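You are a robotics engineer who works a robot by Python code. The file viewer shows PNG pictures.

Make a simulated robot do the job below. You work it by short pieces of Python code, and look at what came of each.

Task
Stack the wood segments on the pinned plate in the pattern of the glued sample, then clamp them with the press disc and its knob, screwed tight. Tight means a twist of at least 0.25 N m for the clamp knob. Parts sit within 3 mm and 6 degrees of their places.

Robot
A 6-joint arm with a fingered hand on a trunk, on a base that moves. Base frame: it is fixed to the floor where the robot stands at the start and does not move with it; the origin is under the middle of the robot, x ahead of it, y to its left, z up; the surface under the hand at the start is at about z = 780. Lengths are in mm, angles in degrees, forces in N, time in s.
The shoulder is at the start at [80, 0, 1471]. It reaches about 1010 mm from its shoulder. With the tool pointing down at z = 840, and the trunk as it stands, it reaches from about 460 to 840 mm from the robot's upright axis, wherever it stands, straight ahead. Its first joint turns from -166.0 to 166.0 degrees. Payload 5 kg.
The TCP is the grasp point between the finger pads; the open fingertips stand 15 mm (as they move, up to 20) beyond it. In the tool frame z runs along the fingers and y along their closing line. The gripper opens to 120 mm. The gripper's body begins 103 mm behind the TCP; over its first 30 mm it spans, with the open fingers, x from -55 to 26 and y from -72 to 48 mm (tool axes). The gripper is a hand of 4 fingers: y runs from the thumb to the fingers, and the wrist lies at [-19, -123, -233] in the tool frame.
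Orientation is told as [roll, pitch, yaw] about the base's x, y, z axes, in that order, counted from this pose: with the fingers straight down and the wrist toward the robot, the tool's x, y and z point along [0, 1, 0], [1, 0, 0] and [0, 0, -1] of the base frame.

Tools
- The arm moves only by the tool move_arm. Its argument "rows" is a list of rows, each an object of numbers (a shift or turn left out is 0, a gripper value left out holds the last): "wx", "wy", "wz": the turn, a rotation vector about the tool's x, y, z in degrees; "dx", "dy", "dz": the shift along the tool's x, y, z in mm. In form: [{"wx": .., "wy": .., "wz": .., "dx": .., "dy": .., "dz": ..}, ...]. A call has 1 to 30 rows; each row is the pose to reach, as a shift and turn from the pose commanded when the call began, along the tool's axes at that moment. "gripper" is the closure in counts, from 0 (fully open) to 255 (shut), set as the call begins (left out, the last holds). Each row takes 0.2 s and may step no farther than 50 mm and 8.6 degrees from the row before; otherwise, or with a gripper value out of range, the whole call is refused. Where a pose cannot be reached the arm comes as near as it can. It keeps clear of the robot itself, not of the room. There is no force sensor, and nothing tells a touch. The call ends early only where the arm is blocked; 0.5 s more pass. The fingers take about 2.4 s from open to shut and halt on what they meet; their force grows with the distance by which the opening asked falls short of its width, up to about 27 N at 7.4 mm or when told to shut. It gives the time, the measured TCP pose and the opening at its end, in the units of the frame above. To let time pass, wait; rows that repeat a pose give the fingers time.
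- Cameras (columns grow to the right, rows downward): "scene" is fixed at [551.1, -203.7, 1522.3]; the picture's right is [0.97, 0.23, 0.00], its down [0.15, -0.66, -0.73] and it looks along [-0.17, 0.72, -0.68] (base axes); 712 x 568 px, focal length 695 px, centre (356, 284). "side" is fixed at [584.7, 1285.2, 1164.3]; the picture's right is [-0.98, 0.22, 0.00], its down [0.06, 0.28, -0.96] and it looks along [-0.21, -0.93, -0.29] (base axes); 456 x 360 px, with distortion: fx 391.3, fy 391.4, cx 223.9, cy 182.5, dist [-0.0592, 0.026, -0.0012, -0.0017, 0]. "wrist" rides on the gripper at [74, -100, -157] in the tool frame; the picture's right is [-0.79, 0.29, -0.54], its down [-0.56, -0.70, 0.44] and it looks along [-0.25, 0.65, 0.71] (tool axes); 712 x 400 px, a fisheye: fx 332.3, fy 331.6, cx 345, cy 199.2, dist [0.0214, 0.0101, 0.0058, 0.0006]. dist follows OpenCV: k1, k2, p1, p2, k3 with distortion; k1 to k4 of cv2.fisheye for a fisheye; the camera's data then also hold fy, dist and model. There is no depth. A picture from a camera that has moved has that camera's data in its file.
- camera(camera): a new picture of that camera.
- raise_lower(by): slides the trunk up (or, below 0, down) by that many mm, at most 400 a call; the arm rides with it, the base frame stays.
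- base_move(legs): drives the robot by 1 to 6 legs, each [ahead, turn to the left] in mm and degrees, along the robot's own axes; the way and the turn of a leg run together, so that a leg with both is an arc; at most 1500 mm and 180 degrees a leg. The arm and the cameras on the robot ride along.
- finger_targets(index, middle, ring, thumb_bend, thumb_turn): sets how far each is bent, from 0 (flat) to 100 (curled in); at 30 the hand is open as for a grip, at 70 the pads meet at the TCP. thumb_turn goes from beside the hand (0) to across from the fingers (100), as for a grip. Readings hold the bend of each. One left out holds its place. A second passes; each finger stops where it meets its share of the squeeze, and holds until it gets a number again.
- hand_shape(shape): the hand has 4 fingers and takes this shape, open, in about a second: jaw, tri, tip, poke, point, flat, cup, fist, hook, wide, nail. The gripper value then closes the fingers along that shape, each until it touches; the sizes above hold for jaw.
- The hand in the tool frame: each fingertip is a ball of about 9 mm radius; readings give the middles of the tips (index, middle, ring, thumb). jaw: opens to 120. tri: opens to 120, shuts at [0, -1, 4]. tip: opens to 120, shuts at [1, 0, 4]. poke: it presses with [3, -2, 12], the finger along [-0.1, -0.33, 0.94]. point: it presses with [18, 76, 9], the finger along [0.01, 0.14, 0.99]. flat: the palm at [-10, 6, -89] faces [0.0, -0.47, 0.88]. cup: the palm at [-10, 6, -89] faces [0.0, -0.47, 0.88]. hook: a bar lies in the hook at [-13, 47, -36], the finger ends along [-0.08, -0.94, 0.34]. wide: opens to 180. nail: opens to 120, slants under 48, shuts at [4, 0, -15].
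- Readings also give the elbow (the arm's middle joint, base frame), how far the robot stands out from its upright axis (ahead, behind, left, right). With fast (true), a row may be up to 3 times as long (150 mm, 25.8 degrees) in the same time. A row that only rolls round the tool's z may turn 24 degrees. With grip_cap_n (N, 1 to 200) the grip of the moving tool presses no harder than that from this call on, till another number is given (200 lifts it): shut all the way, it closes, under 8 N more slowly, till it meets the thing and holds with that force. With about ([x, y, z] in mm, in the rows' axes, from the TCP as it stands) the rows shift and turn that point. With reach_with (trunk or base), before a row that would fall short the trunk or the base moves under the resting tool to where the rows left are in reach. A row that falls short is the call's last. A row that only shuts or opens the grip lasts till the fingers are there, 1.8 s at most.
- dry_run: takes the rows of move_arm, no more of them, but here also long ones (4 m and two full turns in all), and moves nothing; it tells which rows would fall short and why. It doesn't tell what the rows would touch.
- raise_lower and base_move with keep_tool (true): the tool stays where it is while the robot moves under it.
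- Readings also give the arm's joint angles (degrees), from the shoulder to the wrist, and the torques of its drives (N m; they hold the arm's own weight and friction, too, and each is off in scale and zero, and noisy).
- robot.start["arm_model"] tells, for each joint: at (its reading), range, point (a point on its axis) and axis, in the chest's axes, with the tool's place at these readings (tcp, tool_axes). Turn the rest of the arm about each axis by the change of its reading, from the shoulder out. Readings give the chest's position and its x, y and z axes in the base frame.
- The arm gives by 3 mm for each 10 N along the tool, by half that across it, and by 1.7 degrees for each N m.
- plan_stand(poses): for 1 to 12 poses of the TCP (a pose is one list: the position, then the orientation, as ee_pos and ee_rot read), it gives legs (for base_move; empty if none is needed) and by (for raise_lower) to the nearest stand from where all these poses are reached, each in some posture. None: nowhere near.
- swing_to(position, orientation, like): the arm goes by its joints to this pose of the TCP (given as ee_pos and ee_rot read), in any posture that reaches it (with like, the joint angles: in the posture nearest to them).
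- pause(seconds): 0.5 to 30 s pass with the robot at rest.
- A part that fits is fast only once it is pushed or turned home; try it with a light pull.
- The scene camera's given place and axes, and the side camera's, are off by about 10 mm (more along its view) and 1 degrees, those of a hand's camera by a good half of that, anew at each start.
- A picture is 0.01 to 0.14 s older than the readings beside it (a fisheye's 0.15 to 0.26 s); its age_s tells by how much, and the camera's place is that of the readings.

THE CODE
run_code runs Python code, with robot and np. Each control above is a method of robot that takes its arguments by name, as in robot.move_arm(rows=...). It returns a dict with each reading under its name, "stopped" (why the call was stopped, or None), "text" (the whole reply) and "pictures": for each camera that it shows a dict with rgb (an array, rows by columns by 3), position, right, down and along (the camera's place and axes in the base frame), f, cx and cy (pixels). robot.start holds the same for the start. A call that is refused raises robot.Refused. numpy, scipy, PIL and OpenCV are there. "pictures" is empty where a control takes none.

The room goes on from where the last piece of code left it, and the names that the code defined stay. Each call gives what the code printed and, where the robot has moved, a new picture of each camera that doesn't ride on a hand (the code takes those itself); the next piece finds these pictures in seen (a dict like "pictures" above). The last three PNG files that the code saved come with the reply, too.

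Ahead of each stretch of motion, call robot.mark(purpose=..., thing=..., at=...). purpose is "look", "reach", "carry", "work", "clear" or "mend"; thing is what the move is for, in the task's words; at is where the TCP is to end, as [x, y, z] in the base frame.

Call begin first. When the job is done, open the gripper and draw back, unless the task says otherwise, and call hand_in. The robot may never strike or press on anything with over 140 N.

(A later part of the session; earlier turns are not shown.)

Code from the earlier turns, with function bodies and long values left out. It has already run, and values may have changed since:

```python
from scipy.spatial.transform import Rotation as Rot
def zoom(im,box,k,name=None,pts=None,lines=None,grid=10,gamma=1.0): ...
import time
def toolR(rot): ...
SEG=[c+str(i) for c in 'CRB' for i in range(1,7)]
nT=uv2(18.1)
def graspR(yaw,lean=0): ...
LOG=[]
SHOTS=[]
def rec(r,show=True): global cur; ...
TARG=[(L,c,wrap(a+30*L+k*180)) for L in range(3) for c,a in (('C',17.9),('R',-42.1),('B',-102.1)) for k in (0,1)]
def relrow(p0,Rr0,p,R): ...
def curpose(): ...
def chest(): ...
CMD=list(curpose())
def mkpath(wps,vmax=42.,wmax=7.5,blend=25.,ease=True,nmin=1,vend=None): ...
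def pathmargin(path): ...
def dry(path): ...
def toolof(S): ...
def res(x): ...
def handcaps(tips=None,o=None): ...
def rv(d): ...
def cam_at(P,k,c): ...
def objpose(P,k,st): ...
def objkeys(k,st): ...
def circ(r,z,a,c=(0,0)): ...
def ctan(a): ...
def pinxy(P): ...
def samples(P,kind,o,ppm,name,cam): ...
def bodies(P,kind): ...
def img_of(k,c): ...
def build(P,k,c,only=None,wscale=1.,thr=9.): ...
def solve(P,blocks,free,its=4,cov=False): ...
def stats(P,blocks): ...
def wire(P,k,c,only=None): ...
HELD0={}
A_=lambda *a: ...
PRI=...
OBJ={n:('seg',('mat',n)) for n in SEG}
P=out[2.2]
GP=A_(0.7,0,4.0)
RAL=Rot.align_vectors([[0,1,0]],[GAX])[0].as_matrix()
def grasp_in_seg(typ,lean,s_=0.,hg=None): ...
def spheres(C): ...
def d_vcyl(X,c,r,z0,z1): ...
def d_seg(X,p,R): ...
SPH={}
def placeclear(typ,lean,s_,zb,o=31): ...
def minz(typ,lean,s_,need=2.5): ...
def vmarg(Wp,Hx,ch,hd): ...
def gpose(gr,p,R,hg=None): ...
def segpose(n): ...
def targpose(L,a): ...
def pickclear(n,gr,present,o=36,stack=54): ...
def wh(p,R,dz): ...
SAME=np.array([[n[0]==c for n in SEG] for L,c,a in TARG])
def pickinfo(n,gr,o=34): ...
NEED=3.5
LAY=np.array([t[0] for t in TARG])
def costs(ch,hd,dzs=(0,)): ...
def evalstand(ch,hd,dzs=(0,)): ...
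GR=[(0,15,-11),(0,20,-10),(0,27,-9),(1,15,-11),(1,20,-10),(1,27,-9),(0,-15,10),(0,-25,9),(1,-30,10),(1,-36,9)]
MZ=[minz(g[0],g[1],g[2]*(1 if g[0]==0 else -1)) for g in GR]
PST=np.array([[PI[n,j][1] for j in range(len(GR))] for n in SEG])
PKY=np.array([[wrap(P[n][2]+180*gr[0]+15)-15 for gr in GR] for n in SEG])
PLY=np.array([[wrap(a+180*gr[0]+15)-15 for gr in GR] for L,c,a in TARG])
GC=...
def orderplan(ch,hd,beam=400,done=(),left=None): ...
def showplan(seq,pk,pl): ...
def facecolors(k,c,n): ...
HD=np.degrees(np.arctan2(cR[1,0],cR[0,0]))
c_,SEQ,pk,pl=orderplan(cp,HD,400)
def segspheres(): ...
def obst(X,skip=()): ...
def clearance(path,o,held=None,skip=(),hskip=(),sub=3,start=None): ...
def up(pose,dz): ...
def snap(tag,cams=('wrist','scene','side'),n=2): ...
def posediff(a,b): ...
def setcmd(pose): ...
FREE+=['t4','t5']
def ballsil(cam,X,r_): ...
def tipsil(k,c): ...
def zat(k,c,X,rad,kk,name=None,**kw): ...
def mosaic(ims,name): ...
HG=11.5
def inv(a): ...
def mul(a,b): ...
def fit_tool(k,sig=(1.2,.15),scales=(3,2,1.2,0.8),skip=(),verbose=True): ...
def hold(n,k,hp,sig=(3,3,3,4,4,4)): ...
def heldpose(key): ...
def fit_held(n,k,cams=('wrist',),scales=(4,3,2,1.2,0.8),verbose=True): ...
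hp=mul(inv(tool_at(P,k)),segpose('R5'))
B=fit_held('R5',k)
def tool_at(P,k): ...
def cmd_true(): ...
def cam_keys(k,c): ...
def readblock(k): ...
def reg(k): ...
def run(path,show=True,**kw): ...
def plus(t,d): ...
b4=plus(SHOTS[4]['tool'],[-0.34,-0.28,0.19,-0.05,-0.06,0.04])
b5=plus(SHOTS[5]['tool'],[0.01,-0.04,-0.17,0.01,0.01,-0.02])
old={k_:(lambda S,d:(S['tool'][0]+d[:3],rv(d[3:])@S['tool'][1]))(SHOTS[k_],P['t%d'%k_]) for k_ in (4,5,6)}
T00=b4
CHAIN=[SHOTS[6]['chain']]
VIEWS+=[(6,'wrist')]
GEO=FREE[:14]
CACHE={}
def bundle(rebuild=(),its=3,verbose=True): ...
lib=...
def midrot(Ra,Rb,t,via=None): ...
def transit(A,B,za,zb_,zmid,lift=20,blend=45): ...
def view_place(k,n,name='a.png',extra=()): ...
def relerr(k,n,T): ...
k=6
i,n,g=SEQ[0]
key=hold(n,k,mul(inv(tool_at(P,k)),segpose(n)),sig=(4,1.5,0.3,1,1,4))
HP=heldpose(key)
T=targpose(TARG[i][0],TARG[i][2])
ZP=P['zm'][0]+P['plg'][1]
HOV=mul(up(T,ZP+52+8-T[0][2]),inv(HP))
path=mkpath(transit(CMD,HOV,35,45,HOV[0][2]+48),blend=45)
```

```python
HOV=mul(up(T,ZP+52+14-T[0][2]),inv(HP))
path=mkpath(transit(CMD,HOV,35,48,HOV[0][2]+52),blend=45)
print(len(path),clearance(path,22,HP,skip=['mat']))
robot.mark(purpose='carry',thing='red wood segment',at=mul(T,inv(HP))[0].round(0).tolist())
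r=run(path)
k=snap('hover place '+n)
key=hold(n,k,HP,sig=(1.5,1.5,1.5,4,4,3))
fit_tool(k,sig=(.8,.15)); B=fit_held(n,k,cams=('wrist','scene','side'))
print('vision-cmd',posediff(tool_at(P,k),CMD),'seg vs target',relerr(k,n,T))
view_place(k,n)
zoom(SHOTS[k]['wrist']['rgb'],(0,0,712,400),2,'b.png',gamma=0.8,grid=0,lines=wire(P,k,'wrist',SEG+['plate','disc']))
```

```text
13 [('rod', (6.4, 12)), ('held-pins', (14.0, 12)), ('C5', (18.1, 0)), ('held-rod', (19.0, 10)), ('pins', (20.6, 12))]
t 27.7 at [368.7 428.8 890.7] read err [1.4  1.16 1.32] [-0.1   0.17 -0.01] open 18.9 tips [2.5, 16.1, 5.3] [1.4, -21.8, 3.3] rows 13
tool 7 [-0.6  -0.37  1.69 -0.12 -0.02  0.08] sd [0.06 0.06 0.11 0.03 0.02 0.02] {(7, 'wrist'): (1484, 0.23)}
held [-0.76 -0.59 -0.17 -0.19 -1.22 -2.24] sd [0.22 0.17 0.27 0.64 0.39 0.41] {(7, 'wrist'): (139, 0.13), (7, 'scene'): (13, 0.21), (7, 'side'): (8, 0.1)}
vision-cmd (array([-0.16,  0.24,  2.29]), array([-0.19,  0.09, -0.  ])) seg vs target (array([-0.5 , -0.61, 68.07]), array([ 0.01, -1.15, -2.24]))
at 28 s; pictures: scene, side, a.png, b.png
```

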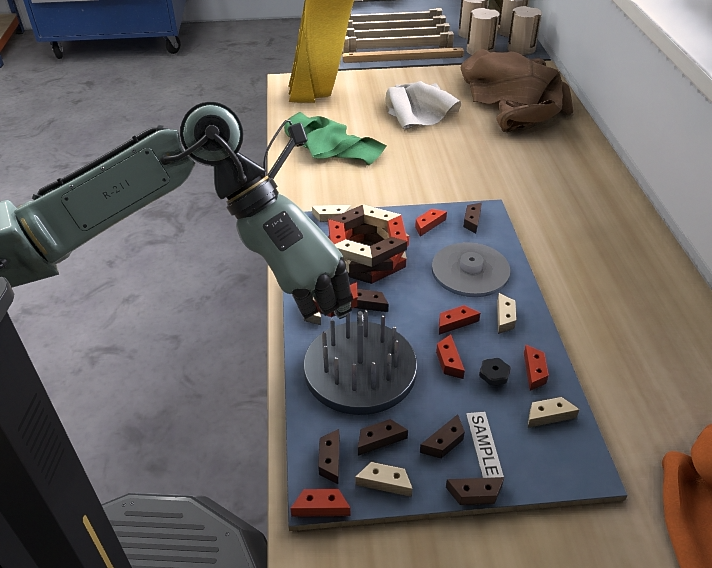

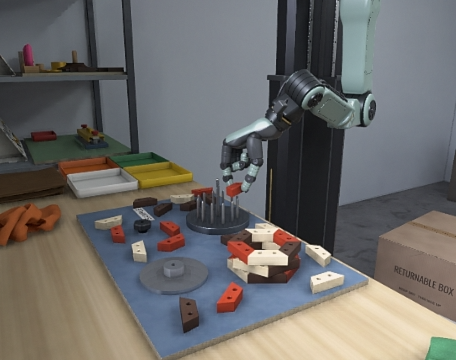

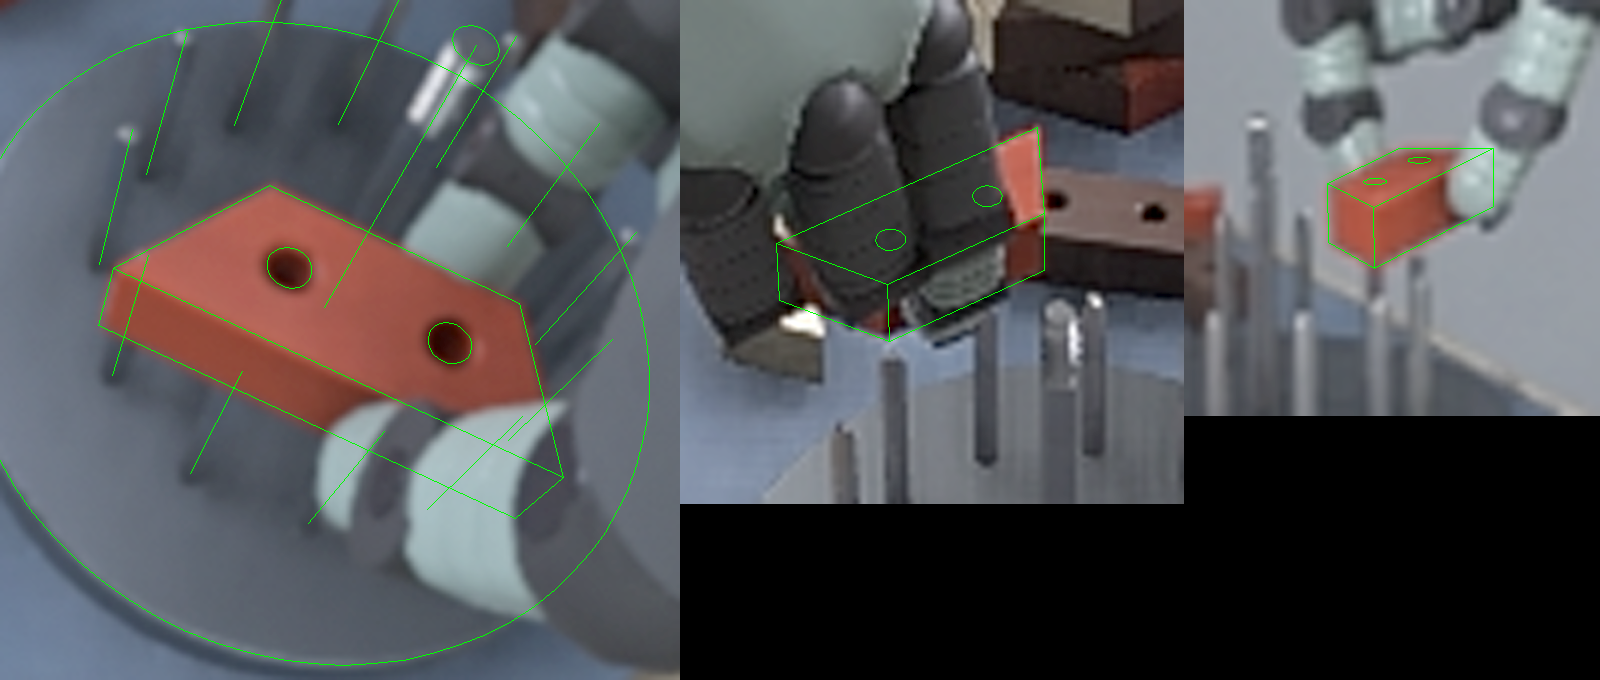

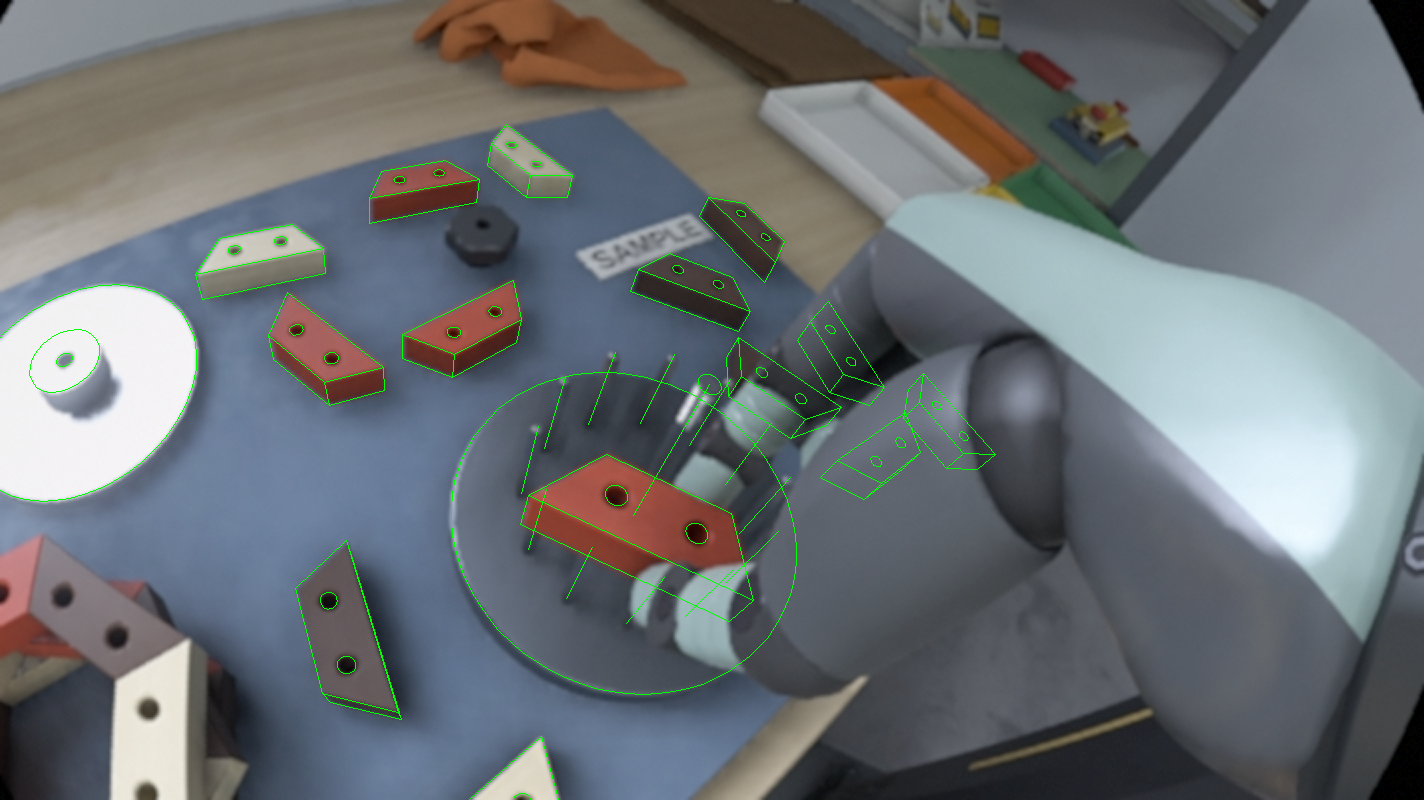

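```python
VIEWS+=[(7,'wrist')]; PRI['t7']=(0,A_(.7,.7,1.,.12,.12,.12))
bundle(); bundle(rebuild='all')
def resmap(k,c,name,box,kk,gain=10):
    B=CACHE[(k,c)]; cam=cam_at(P,k,c); L=[]
    for b in B:
        r_=b['f'](P)*b['SG']; cl=b['f'].__defaults__; NR=cl[2]
        for u,rr,nn in zip(b['UV'],r_,NR): L.append([u,u-gain*np.clip(rr,-1,1)*nn])
    return zoom(SHOTS[k][c]['rgb'],box,kk,name,gamma=0.7,lines=L,grid=0)
resmap(7,'wrist','a.png',(0,40,440,400),3,gain=8)
zoom(SHOTS[7]['wrist']['rgb'],(220,165,410,350),6,'b.png',gamma=0.7,lines=wire(P,7,'wrist',['plate']),grid=0)
```

```text
{(0, 'scene'): (2275, 0.12), (0, 'side'): (1156, 0.18), (1, 'wrist'): (1178, 0.15), (2, 'wrist'): (333, 0.26), (3, 'wrist'): (1887, 0.17), (4, 'wrist'): (1925, 0.17), (5, 'wrist'): (424, 0.11), (6, 'wrist'): (396, 0.1), (7, 'wrist'): (1454, 0.19)}
  wc [-1.47  2.28  4.91  0.14 -0.21 -0.09] [0.56 0.58 0.84 0.05 0.06 0.07]
  zm [793.8] [0.68]
  T0 [ 0.03 -0.18 -0.46  0.02 -0.02  0.05] [0.48 0.49 0.48 0.07 0.06 0.07]
  pl [410.81 408.19  17.57] [0.55 0.52 0.12]
  g [12.66 11.36 34.38 20.48 18.01] [0.04 0.04 0.05 0.05 0.03]
  Rp [48.93] [0.07]
  plg [77.54 15.42  2.84 52.    3.98 95.  ] [0.11 0.2  0.04 0.01 0.18 0.01]
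  t2 [-0.02  0.06 -1.42 -0.1  -0.14 -0.07] [0.67 0.67 0.69 0.06 0.08 0.06]
  t3 [ 0.48  0.52  0.02  0.04  0.12 -0.03] [0.46 0.47 0.38 0.05 0.05 0.04]
  t4 [-0.11  0.29  0.31 -0.07  0.03 -0.06] [0.42 0.43 0.35 0.07 0.07 0.06]
  t5 [ 0.27 -0.14 -0.42 -0.   -0.05 -0.04] [0.32 0.32 0.32 0.08 0.08 0.07]
  t6 [ 0.01 -0.05 -0.29  0.1  -0.13  0.06] [0.32 0.32 0.32 0.08 0.08 0.07]
  t7 [-0.33 -0.19  1.55 -0.07 -0.04  0.05] [0.44 0.49 0.38 0.07 0.07 0.06]
Traceback (most recent call last):
  File "code45", line 3, in <module>
    bundle(); bundle(rebuild='all')
              ~~~~~~^^^^^^^^^^^^^^^
  File "code42", line 43, in bundle
    if v not in CACHE or v in rebuild or rebuild=='all':
                         ^^^^^^^^^^^^
TypeError: 'in <string>' requires string as left operand, not tuple
at 28 s; pictures: none, as the robot has not moved
```

```python
bundle(rebuild=list(VIEWS))
def resmap(k,c,name,box,kk,gain=10):
    B=CACHE[(k,c)]; cam=cam_at(P,k,c); L=[]
    for b in B:
        r_=b['f'](P)*b['SG']; cl=b['f'].__defaults__; NR=cl[2]
        for u,rr,nn in zip(b['UV'],r_,NR): L.append([u,u-gain*np.clip(rr,-1,1)*nn])
    return zoom(SHOTS[k][c]['rgb'],box,kk,name,gamma=0.7,lines=L,grid=0)
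resmap(7,'wrist','a.png',(0,40,440,400),3,gain=8)
zoom(SHOTS[7]['wrist']['rgb'],(220,165,410,350),6,'b.png',gamma=0.7,lines=wire(P,7,'wrist',['plate']),grid=0)
resmap(0,'scene','c.png',(295,300,425,420),8,gain=4)
```

```text
{(0, 'scene'): (2275, 0.12), (0, 'side'): (1156, 0.18), (1, 'wrist'): (1162, 0.15), (2, 'wrist'): (316, 0.26), (3, 'wrist'): (1881, 0.17), (4, 'wrist'): (1920, 0.17), (5, 'wrist'): (422, 0.11), (6, 'wrist'): (394, 0.09), (7, 'wrist'): (1448, 0.2)}
  wc [-1.47  2.28  4.91  0.14 -0.2  -0.09] [0.56 0.58 0.84 0.05 0.06 0.07]
  zm [793.8] [0.68]
  T0 [ 0.02 -0.18 -0.46  0.02 -0.02  0.05] [0.48 0.49 0.48 0.07 0.06 0.07]
  pl [410.81 408.2   17.57] [0.56 0.52 0.12]
  g [12.66 11.36 34.37 20.48 18.  ] [0.04 0.04 0.05 0.05 0.03]
  Rp [48.93] [0.07]
  plg [77.55 15.37  2.85 52.    3.97 95.  ] [0.11 0.2  0.04 0.01 0.18 0.01]
  t2 [ 0.01  0.06 -1.42 -0.11 -0.13 -0.07] [0.67 0.67 0.69 0.06 0.08 0.06]
  t3 [ 0.48  0.52  0.03  0.05  0.12 -0.03] [0.46 0.47 0.39 0.05 0.05 0.04]
  t4 [-0.12  0.29  0.32 -0.07  0.03 -0.06] [0.42 0.43 0.35 0.07 0.07 0.06]
  t5 [ 0.27 -0.14 -0.43 -0.   -0.05 -0.05] [0.32 0.32 0.32 0.08 0.08 0.07]
  t6 [ 0.02 -0.05 -0.3   0.1  -0.13  0.06] [0.32 0.32 0.32 0.08 0.08 0.07]
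  t7 [-0.34 -0.2   1.55 -0.07 -0.04  0.05] [0.44 0.49 0.38 0.07 0.07 0.06]
at 28 s; pictures: a.png, b.png, c.png
```

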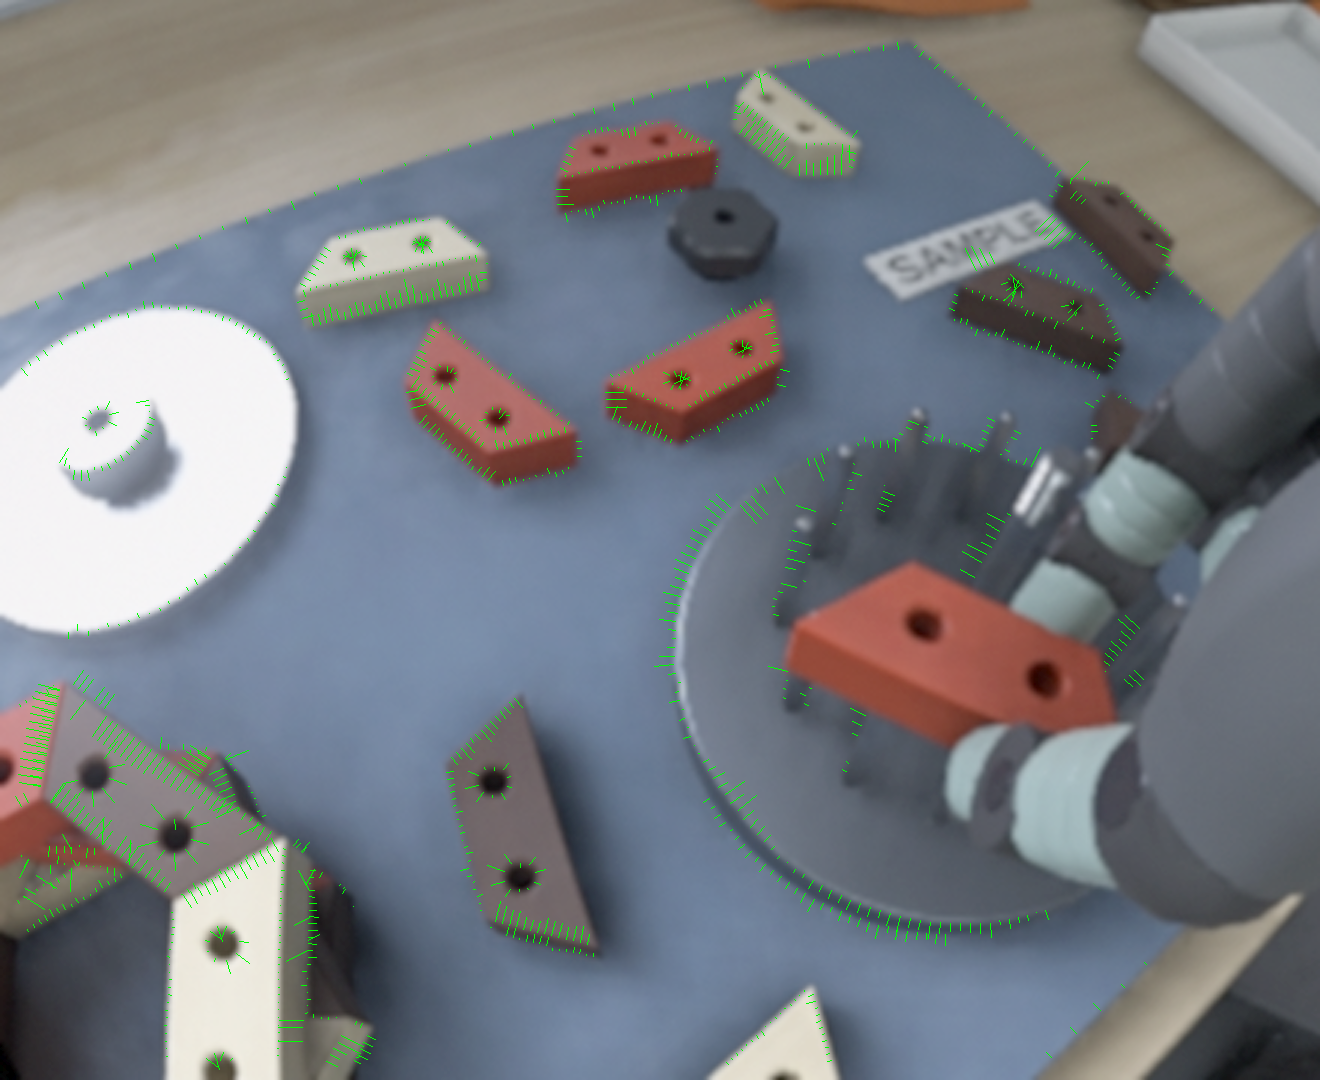

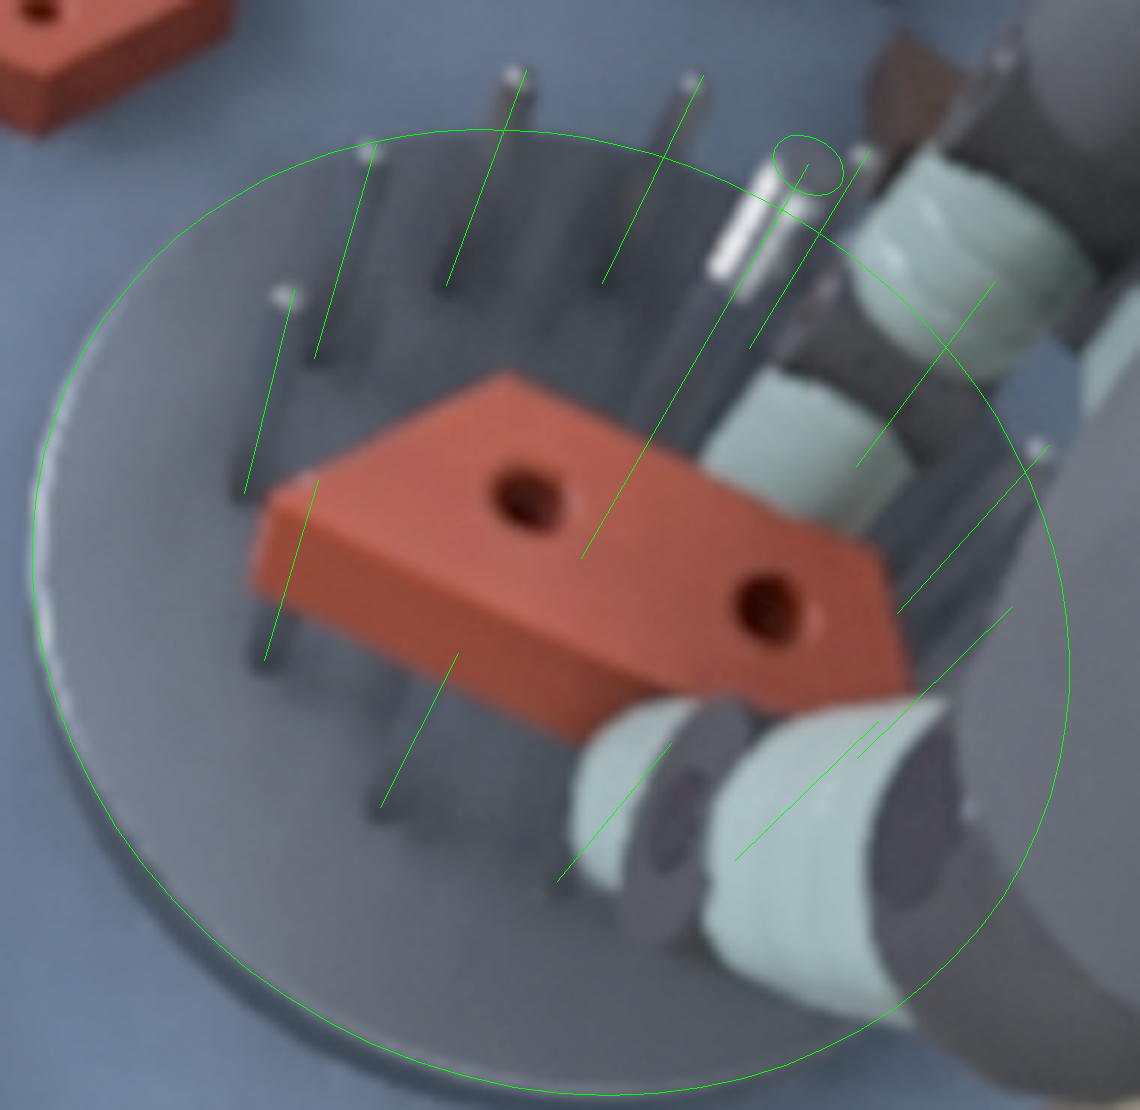

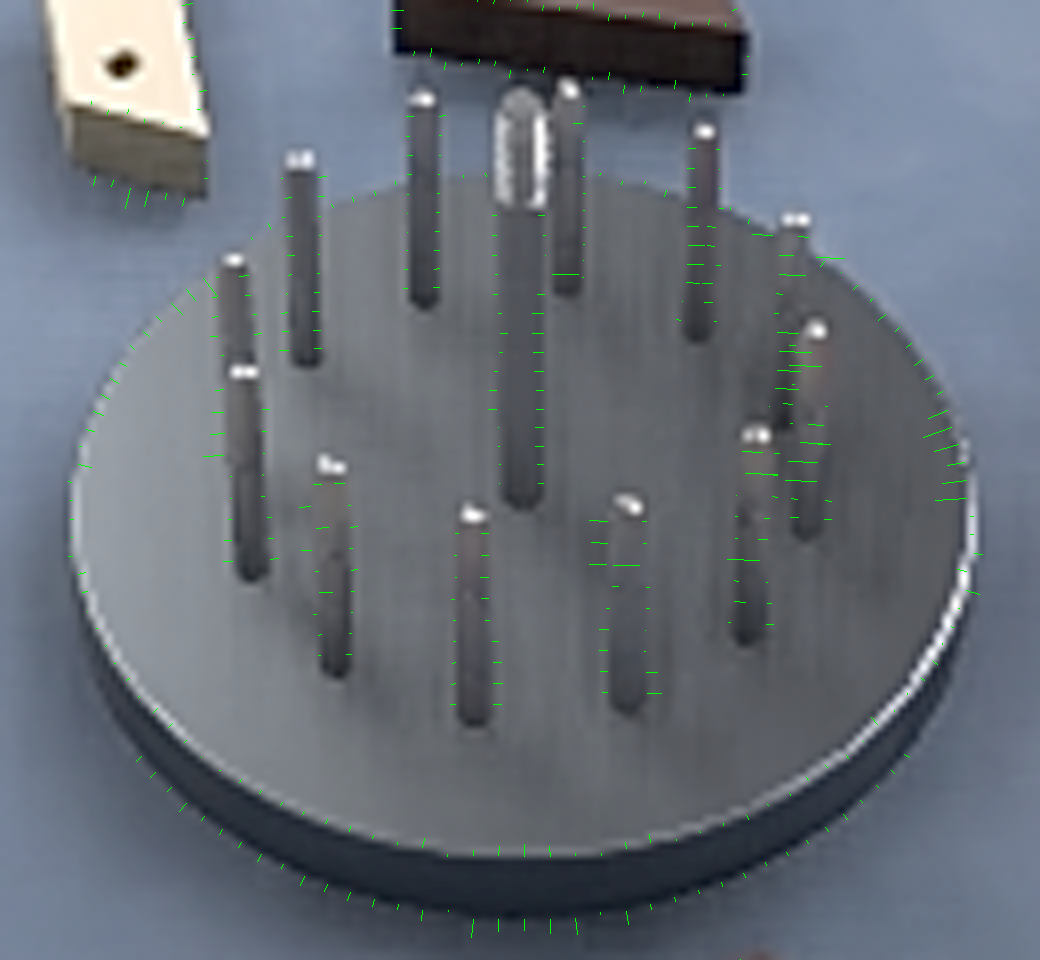

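```python
def clear_tips(path,tips,**kw):
    SPH['x']=spheres(handcaps(tips)); return clearance(path,'x',**kw)
k=7; key='h7'
B=fit_held(n,k,cams=('wrist','scene','side'),scales=(1.2,0.8))
T=targpose(TARG[i][0],TARG[i][2]); print(relerr(k,n,T))
HP=heldpose(key); setcmd(tool_at(P,k))
def at_zb(zb): return mul(up(T,P['zm'][0]+P['plg'][1]+zb-T[0][2]),inv(HP))
for zb in (26,22,20,18,16):
    E=at_zb(zb); E2=(E[0]-3*E[1][:,1],E[1])
    print(zb,clear_tips([E],cur['fingertips'],start=E,skip=['mat'])[:2],clearance([E2],31,start=E2,skip=['mat'])[:2])
path=[at_zb(z) for z in (62,57,53,49,45,39,32,26,22)]
robot.mark(purpose='carry',thing='red wood segment',at=path[-1][0].round(0).tolist())
r=run(path)
k=snap('down '+n); key=hold(n,k,HP,sig=(1.5,1.5,1.5,4,4,3))
fit_tool(k,sig=(1,.15)); B=fit_held(n,k,cams=('wrist',))
print('vision-cmd',posediff(tool_at(P,k),CMD),'seg vs target',relerr(k,n,T))
view_place(k,n)
```

```text
held [-0.91 -0.4  -0.2   0.11 -1.13 -2.36] sd [0.22 0.17 0.28 0.65 0.39 0.42] {(7, 'wrist'): (140, 0.12), (7, 'scene'): (12, 0.18), (7, 'side'): (7, 0.11)}
(array([-0.49, -0.42, 68.38]), array([ 0.3 , -1.08, -2.3 ]))
26 [('rod', (6.1, 0)), ('pins', (6.5, 0))] [('rod', (5.9, 0)), ('pins', (8.6, 0))]
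22 [('pins', (5.3, 0)), ('rod', (6.1, 0))] [('pins', (4.8, 0)), ('rod', (5.9, 0))]
20 [('pins', (3.4, 0)), ('rod', (6.1, 0))] [('pins', (3.0, 0)), ('rod', (5.9, 0))]
18 [('pins', (1.6, 0)), ('rod', (6.1, 0))] [('pins', (1.1, 0)), ('rod', (5.9, 0))]
16 [('pins', (-0.2, 0)), ('rod', (6.1, 0))] [('pins', (-0.7, 0)), ('rod', (5.9, 0))]
t 29.7 at [368.3 429.  846.6] read err [-0.01  0.54  0.69] [-0.15 -0.02 -0.21] open 18.9 tips [2.5, 16.1, 5.3] [1.4, -21.8, 3.3] rows 9
tool 8 [ 0.11  0.66  3.15 -0.21 -0.03 -0.07] sd [0.04 0.03 0.07 0.02 0.02 0.01] {(8, 'wrist'): (1564, 0.21)}
held [-0.7   0.36 -0.46  0.49  0.26  0.1 ] sd [0.35 0.24 0.46 0.99 0.41 0.57] {(8, 'wrist'): (129, 0.1)}
vision-cmd (array([0.42, 0.92, 1.6 ]), array([-0.14,  0.01, -0.12])) seg vs target (array([-0.44, -0.58, 23.11]), array([ 0.61,  0.35, -0.02]))
at 30 s; pictures: scene, side, a.png
```

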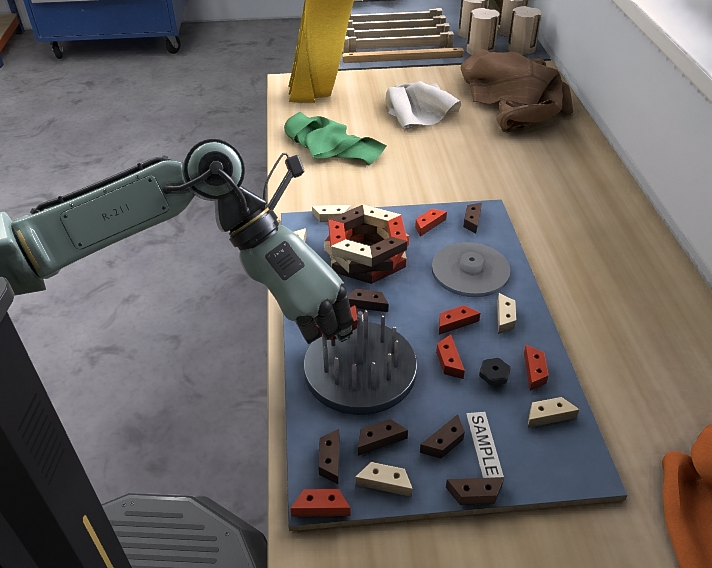

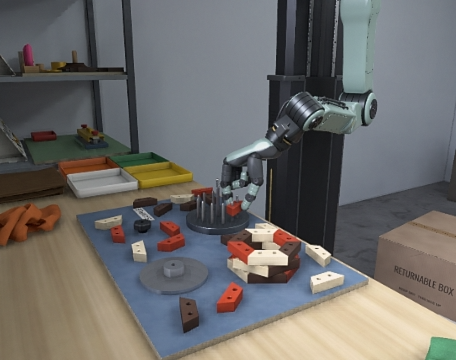

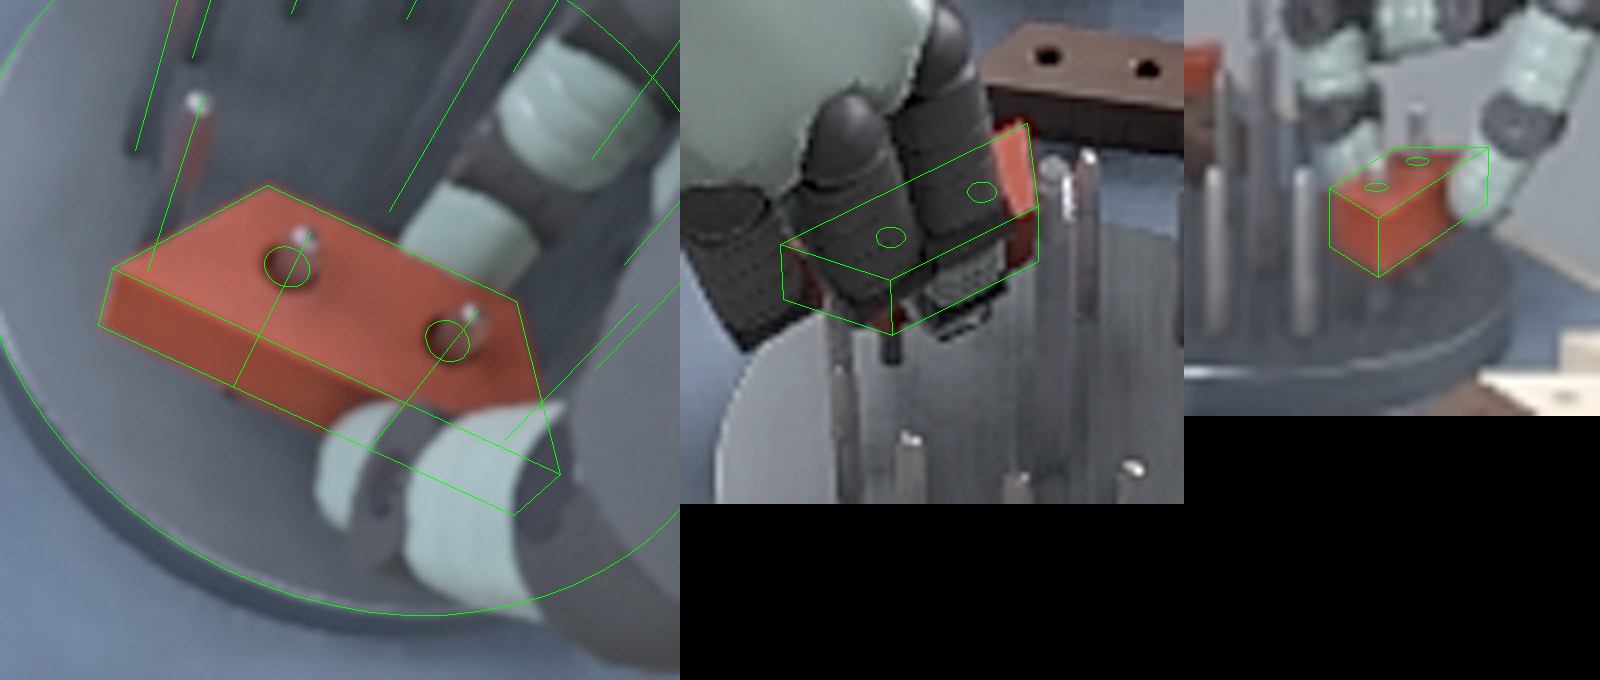

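```python
lib=r'''
CN={'C':'cream','R':'red','B':'brown'}; GOPEN=180; TIPS_OPEN=[[1.0,25.8,4.9],0,0,[0.2,-27.0,3.1]]; TIPS_HELD=[[2.1,15.9,5.2],0,0,[0.7,-22.4,3.2]]
def dense(path,start,sub=3,smooth=False):
    out=[start]; prev=start
    for p1,R1 in path:
        w=Rot.from_matrix(prev[1].T@R1).as_rotvec(degrees=True)
        out+=[(prev[0]+t*(p1-prev[0]),prev[1]@rv(w*t)) for t in np.arange(1,sub+1)/sub]; prev=(p1,R1)
    if smooth:
        N=len(out); o2=[]
        for i in range(N):
            J=[min(max(j,0),N-1) for j in range(i-2,i+3)]; u,_,vt=np.linalg.svd(sum(out[j][1] for j in J)); o2.append((np.mean([out[j][0] for j in J],0),u@vt))
        out=o2
    return out
def slack(path,tips,held=None,want=12.,skip=('mat',)):
    """how far the path stays over the clearance asked for; that grows with the distance from both ends"""
    Xh,r=spheres(handcaps(tips)[:-2]); Xh,r=Xh[::2],r[::2]; XS=segspheres()[::2] if held is not None else None
    if isinstance(held,np.ndarray): XS=held
    elif held is not None: XS=XS@held[1].T+held[0]
    D=dense(path,(CMD[0],CMD[1]),3,True); C=[]
    for p,R in D:
        c={k:(v-r).min() for k,v in obst(Xh@R.T+p,skip).items()}
        if XS is not None: c.update({'held-'+k:v.min() for k,v in obst(XS@R.T+p,skip).items()})
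        C.append(c)
    worst=(1e9,'',0)
    for j,((p,R),c) in enumerate(zip(D,C)):
        d0=np.linalg.norm((p-D[0][0])[:2]); d1=np.linalg.norm((p-D[-1][0])[:2])
        for k,v in c.items():
            req=min(want,min(C[0].get(k,99),4.5)-0.8+0.3*d0,min(C[-1].get(k,99),4.5)-0.8+0.3*d1)
            if v-req<worst[0]: worst=(round(float(v-req),1),k,j//3,round(float(v),1))
    return worst
def plan(goal,tips,held=None,zas=(20,35,50,65,80,100),zbs=(10,25,40,55,70),pre=(),zmids=(None,),bows=(0,)):
    save=(CMD[0].copy(),CMD[1].copy()); A=pre[-1] if pre else save; cands=[]
    for za in zas:
        for zb_ in zbs:
            for zm_ in zmids:
              for bow in bows:
                w=transit(A,goal,za,zb_,zm_)
                if bow:
                    a,b=w[0],w[-2]; w=[a,((a[0]+b[0])/2+bow*nT,midrot(a[1],b[1],0.5)),b,w[-1]]
                pts=np.array([A[0]]+[x[0] for x in w]); cands.append((np.linalg.norm(np.diff(pts,axis=0),axis=1).sum(),za,zb_,zm_,bow,w))
    cands.sort(key=lambda c:c[0]); best=None
    for L,za,zb_,zm_,bow,w in cands:
        setcmd(A); path=mkpath(w,blend=40); mg=pathmargin(path).min(); sl=slack(path,tips,held) if mg>1.5 else (-99,'reach',0); setcmd(save)
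        sc=min(sl[0],0)+min(mg-1.5,0)
        if best is None or sc>best[0]: best=(sc,list(pre)+path,(za,zb_,zm_,bow),sl,mg)
        if sc>=0: break
    print('  plan',best[2],'slack',best[3],'joint margin %.0f'%best[4],'rows',len(best[1]))
    assert best[0]>=0,'no clear path'
    return best[1]
def grasp_in_seg(typ,lean,s_=0.,hg=None):
    R=graspR(180*typ,lean)@RAL; p=A_(0.65,s_,HG if hg is None else hg)-R@GP; return p,R
def locate(tag,skip=()):
    k=snap(tag); e=np.concatenate([CMD[0]-tool_at(P,k)[0],Rot.from_matrix(CMD[1]@tool_at(P,k)[1].T).as_rotvec(degrees=True)])
    P['t%d'%k]=e.copy(); key='t%d'%k; PRI[key]=(e.copy(),A_(1.2,1.2,1.5,.15,.15,.15))
    only=[n for n,(kind,st) in SHOTS[k]['objs'].items() if st[0] in ('mat','smp','plate') and n not in skip]
    for ws in (2.5,1.6,1.0,0.8):
        B=build(P,k,'wrist',only=only,wscale=ws,thr=6)
        if ws>1.5:
            for b in B: b['f']=(lambda P,f=b['f'],ws=ws:f(P)/ws**1.5)
        sd=solve(P,B+[readblock(k)],[key],3)
    st=stats(P,B).get((k,'wrist'),(0,9)); d=posediff(tool_at(P,k),CMD)
    print(' ',tag,'k',k,'tool-cmd',*d,'sd',sd[key][:3],'fit',st)
    PRI[key]=(0,A_(1.5,1.5,2,.15,.15,.15))
    return k,st,d
def release_rows():
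    sh=-2.5*CMD[1][:,1]; sh[2]=0
    return [(CMD[0].copy(),CMD[1]),(CMD[0]+sh,CMD[1])]
def placed(n,i):
    L,c,a=TARG[i]; P['p'+n]=np.zeros(6); PRI['p'+n]=(0,A_(.7,.7,3,2,2,1.5)); OBJ[n]=('seg',('ring',L,round((a-17.9)/30)*30,'p'+n)); DONE.append((i,n))
def reach(n,g,release=True,**kw):
    G=gpose(GR[g],*segpose(n)); pre=release_rows() if release else []
    path=plan(up(G,28),TIPS_OPEN,pre=pre,zas=(35,50,65,80,95,110),zbs=(5,20,40,60,80),**kw)
    d=dry(path); assert d.startswith('every row'),d
    if release:
        j=next(j for j,(p,R) in enumerate(path) if np.linalg.norm((p-CMD[0])[:2])>25)
        robot.mark(purpose='reach',thing=CN[n[0]]+' wood segment',at=G[0].round(0).tolist())
    else: robot.mark(purpose='reach',thing=CN[n[0]]+' wood segment',at=G[0].round(0).tolist())
    run(path,gripper=GOPEN)
    k,st,d=locate('hover '+n); return k,st,d
def grab(n,g,k):
    setcmd(tool_at(P,k)); G=gpose(GR[g],*segpose(n)); G=(G[0]+0.9*G[1][:,1],G[1])
    path=mkpath([G],vmax=20); print('  grasp clearance',clear_tips(path,TIPS_OPEN)[:4])
    run(path,show=False); r=run([G],gripper=255,grip_cap_n=15)
    assert 16<r['opening']<25,'no segment in the pinch'
    k,st,d=locate('grip '+n,skip=[n]); typ=GR[g][0]
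    hp=mul(inv(tool_at(P,k)),segpose(n)); key=hold(n,k,hp,sig=(4,1.5,0.4,1.2,1.2,4)); P[key][0]=2.5 if typ else -2.5
    B=fit_held(n,k); OBJ.pop(n); setcmd(tool_at(P,k)); return k,heldpose(key),stats(P,B)[k,'wrist']
def zb_pose(T,HP,zb): return mul(up(T,P['zm'][0]+P['plg'][1]+zb-T[0][2]),inv(HP))
def carry(n,i,HP,hover=9,**kw):
    T=targpose(TARG[i][0],TARG[i][2]); HOV=zb_pose(T,HP,52+hover)
    path=plan(HOV,cur['fingertips'],HP,zas=(25,45,65,85,110),zbs=(8,20,35,50,62),**kw)
    d=dry(path); assert d.startswith('every row'),d
    robot.mark(purpose='carry',thing=CN[n[0]]+' wood segment',at=mul(T,inv(HP))[0].round(0).tolist())
    run(path)
    return look_held(n,i,HP,'over pins '+n)
def look_held(n,i,HP,tag,cams=('wrist','scene','side')):
    T=targpose(TARG[i][0],TARG[i][2])
    k=len(SHOTS); key='h%d'%k; HELD0[key]=HP; P[key]=np.zeros(6); OBJ[n]=('seg',('held',key))
    try: k,st,d=locate(tag)
    finally: OBJ.pop(n)
    PRI[key]=(0,A_(1.2,1.2,1.0,3,3,3)); B=fit_held(n,k,cams=cams,scales=(3,2,1.2,0.8)); e=relerr(k,n,T); print('  segment vs its place',*e)
    return k,heldpose(key),e,stats(P,B).get((k,'wrist'),(0,9))
def lower(n,i,k,HP,out=0.,zmin=None):
    T=targpose(TARG[i][0],TARG[i][2]); T=(T[0]+out*T[1][:,0],T[1]); L=TARG[i][0]; setcmd(tool_at(P,k)); zb=18*L+0.
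    while zmin is None:
        E=zb_pose(T,HP,zb); sh=-2.5*E[1][:,1]; sh[2]=0; E2=(E[0]+sh,E[1])
        c=[x for x in clear_tips([E],cur['fingertips'],start=E,skip=['mat','plate'],sub=1)+clear_tips([E2],TIPS_OPEN,start=E2,skip=['mat','plate'],sub=1)]
        cm=min(x[1][0] if x[0] in('pins','rod') else x[1][0]+1.5 for x in c)
        if cm>=1.5 or zb>=42: break
        zb+=1
    if zmin is not None: zb=zmin; c=[]
    zs=[57,53,49,45]; zs=[z for z in zs if z>zb+1.5]; rest=zs[-1]-zb; m=int(np.ceil(rest/8)); zs+=list(zs[-1]-rest*np.sin(np.linspace(0,1,m+1)[1:]*1.2)/np.sin(1.2))
    print('  lower to',zb,'seat',18*L,sorted(c,key=lambda x:x[1])[:3])
    path=[zb_pose(T,HP,z) for z in zs]; robot.mark(purpose='carry',thing=CN[n[0]]+' wood segment',at=path[-1][0].round(0).tolist()); run(path)
    k,HP2,e,st=look_held(n,i,HP,'down '+n,cams=('wrist',)); setcmd(tool_at(P,k)); return k,HP2,e,zb
def seat_check(k,cams=('scene','wrist'),names=None):
    ns=names or [n for i,n in DONE]
    for n in ns:
        for ws in (1.5,0.9):
            B=sum([build(P,k,c,only=[n],wscale=ws,thr=5) for c in cams],[])
            if B: sd=solve(P,B,['p'+n],3)
        if B: print('  seat',n,P['p'+n],'sd z %.1f'%sd['p'+n][2],stats(P,B))
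        else: print('  seat',n,'not seen')
def view_ring(k,name='c.png',lines=False):
    c=A_(*P['pl'][:2],P['zm'][0]+40); ns=[n for i,n in DONE]
    mosaic([zat(k,'scene',c,65,6,gamma=0.65,grid=0,lines=wire(P,k,'scene',ns) if lines else None),zat(k,'side',c,39,10,gamma=0.65,grid=0,lines=wire(P,k,'side',ns) if lines else None)],name)
'''
exec(lib); open('lib7.py','w').write(lib)
DONE=[]; setcmd(tool_at(P,8)); placed('R5',SEQ[0][0])
cp,cR=chest(); print(cp)
c_,SEQ2,pk,pl=orderplan(cp,HD,300,done=[d_[0] for d_ in DONE],left=[n_ for n_ in SEG if n_!='R5']); print(c_); showplan(SEQ2,pk,pl)
i,n,g=SEQ2[0]; G=gpose(GR[g],*segpose(n)); t0=time.time()
path=plan(up(G,28),TIPS_OPEN,pre=release_rows(),zas=(35,50,65,80,95,110),zbs=(5,20,40,60,80)); print(time.time()-t0,pathmargin(path).round(0),dry(path))
```

```text
[  22.   201.4 1447.4]
677.5374673266385
 L0 C -162 C1 (1, 20, -10) yaw  -76 ->   18 marg  4 24 clear 18
 L0 B   78 B3 (0, 20, -10) yaw   13 ->   78 marg 29 15 clear 6
 L0 B -102 B2 (1, 15, -11) yaw   91 ->   78 marg 20  9 clear 9
 L0 C   18 C3 (0, 15, -11) yaw   23 ->   18 marg 15 25 clear 6
 L0 R  -42 R2 (0, 20, -10) yaw  -54 ->  -42 marg 34 21 clear 5
 L1 B  -72 B4 (0, 20, -10) yaw  -56 ->  -72 marg 25 21 clear 4
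 L1 R  -12 R6 (0, 20, -10) yaw  -78 ->  -12 marg 29 26 clear 40
 L1 C -132 C4 (1, 20, -10) yaw    4 ->   48 marg 25 22 clear 16
 L1 R  168 R4 (1, -36, 9) yaw    9 ->  -12 marg 14 13 clear 9
 L1 B  108 B6 (1, 27, -9) yaw  -76 ->  -72 marg 26 16 clear 14
 L1 C   48 C5 (0, 20, -10) yaw  -65 ->   48 marg 30 20 clear 14
 L2 C -102 C6 (1, -36, 9) yaw   89 ->   78 marg 19 23 clear 39
 L2 R -162 R1 (1, -36, 9) yaw  146 ->   18 marg 14  9 clear 11
 L2 B  -42 B1 (0, 20, -10) yaw   -1 ->  -42 marg 23 21 clear 26
 L2 B  138 B5 (1, 15, -11) yaw  -36 ->  -42 marg 25 12 clear 40
 L2 R   18 R3 (0, 20, -10) yaw   22 ->   18 marg 22 25 clear 4
 L2 C   78 C2 (0, -15, 10) yaw    7 ->   78 marg 20 26 clear 6
  plan (50, 5, None, 0) slack (-17.2, 'Rs2_-162', 8, -5.2) joint margin 2 rows 13
Traceback (most recent call last):
  File "code48", line 134, in <module>
    path=plan(up(G,28),TIPS_OPEN,pre=release_rows(),zas=(35,50,65,80,95,110),zbs=(5,20,40,60,80)); print(time.time()-t0,pathmargin(path).round(0),dry(path))
AssertionError: no clear path
at 30 s; pictures: none, as the robot has not moved
```

```python
PKW=np.array([[[wh(*gpose(gr,*segpose(n_)),dz) for dz in (0,75)] for gr in GR] for n_ in SEG])
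PLW=np.array([[[wh(*gpose(gr,*targpose(L,a)),dz) for dz in (max(0,MZ[j]-18*L),85-18*L)] for j,gr in enumerate(GR)] for L,c,a in TARG])
def costs(ch,hd,dzs=(0,)):
    pk=np.max([vmarg(PKW[...,0,:],PKW[...,1,:],ch+[0,0,z],hd).min(-1)-(6 if z else 0) for z in dzs],0); pl=vmarg(PLW[...,0,:],PLW[...,1,:],ch,hd).min(-1)
    mg=np.minimum(pk[None],pl[:,None]); dy=np.abs(PLY[:,None]-PKY[None])
    stc=PST[:,:,LAY].transpose(2,0,1)
    cst=np.where(mg<3,1000-mg*5,0)+np.maximum(0,14-mg)*3+np.maximum(0,8-mg)*15+np.where(dy>150,300,0)+dy*0.25+GC[:,None]+np.where(stc<NEED,1000,0)+np.maximum(0,7-stc)*4
    return np.where(SAME[...,None],cst,1e5),pk,pl
for dz in (0,20,-20):
    c_,SEQ2,pk,pl=orderplan(cp+[0,0,dz],HD,300,done=[d_[0] for d_ in DONE],left=[n_ for n_ in SEG if n_!='R5']); print(dz,c_); showplan(SEQ2,pk,pl)
```

```text
0 730.0171769324447
 L0 C -162 C1 (1, 27, -9) yaw  -76 ->   18 marg  4 26 clear 15
 L0 B   78 B3 (0, 20, -10) yaw   13 ->   78 marg 28 14 clear 6
 L0 B -102 B2 (1, 15, -11) yaw   91 ->   78 marg 19  8 clear 9
 L0 C   18 C3 (0, 15, -11) yaw   23 ->   18 marg 15 25 clear 6
 L0 R  -42 R2 (0, 20, -10) yaw  -54 ->  -42 marg 33 21 clear 5
 L1 B  -72 B4 (0, 20, -10) yaw  -56 ->  -72 marg 25 20 clear 4
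 L1 R  -12 R6 (0, 20, -10) yaw  -78 ->  -12 marg 27 26 clear 40
 L1 C -132 C4 (1, 20, -10) yaw    4 ->   48 marg 24 21 clear 16
 L1 R  168 R4 (1, -30, 10) yaw    9 ->  -12 marg 19 15 clear 9
 L1 B  108 B6 (1, 27, -9) yaw  -76 ->  -72 marg 26 15 clear 14
 L1 C   48 C5 (0, 20, -10) yaw  -65 ->   48 marg 28 20 clear 14
 L2 C -102 C6 (1, -36, 9) yaw   89 ->   78 marg 19 22 clear 39
 L2 R -162 R1 (1, -36, 9) yaw  146 ->   18 marg 12 10 clear 11
 L2 B  -42 B1 (0, 20, -10) yaw   -1 ->  -42 marg 21 21 clear 26
 L2 B  138 B5 (1, 15, -11) yaw  -36 ->  -42 marg 25 13 clear 40
 L2 R   18 R3 (0, 20, -10) yaw   22 ->   18 marg 22 25 clear 4
 L2 C   78 C2 (0, -15, 10) yaw    7 ->   78 marg 19 26 clear 6
20 733.7489655031129
 L0 C -162 C1 (1, 20, -10) yaw  -76 ->   18 marg  5 26 clear 18
 L0 B   78 B3 (0, 20, -10) yaw   13 ->   78 marg 29 16 clear 6
 L0 B -102 B2 (1, 15, -11) yaw   91 ->   78 marg 21 10 clear 9
 L0 C   18 C3 (0, 15, -11) yaw   23 ->   18 marg 15 25 clear 6
 L0 R  -42 R2 (0, 20, -10) yaw  -54 ->  -42 marg 35 21 clear 5
 L1 B  -72 B4 (0, 20, -10) yaw  -56 ->  -72 marg 25 22 clear 4
 L1 R  -12 R6 (0, 20, -10) yaw  -78 ->  -12 marg 28 26 clear 40
 L1 C -132 C4 (1, 20, -10) yaw    4 ->   48 marg 20 22 clear 16
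 L1 R  168 R4 (1, -30, 10) yaw    9 ->  -12 marg 13 17 clear 9
 L1 B  108 B6 (1, 20, -10) yaw  -76 ->  -72 marg 26 12 clear 15
 L1 C   48 C5 (0, 20, -10) yaw  -65 ->   48 marg 22 20 clear 14
 L2 C -102 C6 (1, -36, 9) yaw   89 ->   78 marg 18 25 clear 39
 L2 R -162 R1 (1, -36, 9) yaw  146 ->   18 marg  6 10 clear 11
 L2 B  -42 B1 (0, 20, -10) yaw   -1 ->  -42 marg 15 21 clear 26
 L2 B  138 B5 (1, 15, -11) yaw  -36 ->  -42 marg 25 12 clear 40
 L2 R   18 R3 (0, 20, -10) yaw   22 ->   18 marg 21 25 clear 4
 L2 C   78 C2 (0, -15, 10) yaw    7 ->   78 marg 21 26 clear 6
-20 832.0707468997933
 L0 B   78 B3 (0, 15, -11) yaw   13 ->   78 marg 29 14 clear 6
 L0 C -162 C5 (1, -36, 9) yaw  115 ->   18 marg  5 10 clear 5
 L0 C   18 C3 (0, 15, -11) yaw   23 ->   18 marg 15 25 clear 6
 L0 B -102 B2 (1, 15, -11) yaw   91 ->   78 marg 16  6 clear 9
 L0 R  -42 R2 (0, 20, -10) yaw  -54 ->  -42 marg 30 21 clear 5
 L1 B  -72 B4 (0, 20, -10) yaw  -56 ->  -72 marg 25 17 clear 4
 L1 R  -12 R6 (0, 20, -10) yaw  -78 ->  -12 marg 24 24 clear 40
 L1 C -132 C4 (1, 20, -10) yaw    4 ->   48 marg 28 19 clear 16
 L1 R  168 R4 (1, -30, 10) yaw    9 ->  -12 marg 25 12 clear 9
 L1 B  108 B6 (1, 27, -9) yaw  -76 ->  -72 marg 26 12 clear 14
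 L1 C   48 C2 (0, -15, 10) yaw    7 ->   48 marg 17 25 clear 6
 L2 C -102 C6 (1, -36, 9) yaw   89 ->   78 marg 18 19 clear 39
 L2 R -162 R1 (1, -36, 9) yaw  146 ->   18 marg 18 10 clear 11
 L2 B  -42 B1 (0, 20, -10) yaw   -1 ->  -42 marg 27 22 clear 26
 L2 B  138 B5 (1, 15, -11) yaw  -36 ->  -42 marg 25 13 clear 40
 L2 R   18 R3 (0, 20, -10) yaw   22 ->   18 marg 21 24 clear 4
 L2 C   78 C1 (0, -15, 10) yaw  104 ->   78 marg 42 26 clear 25
at 30 s; pictures: none, as the robot has not moved
```

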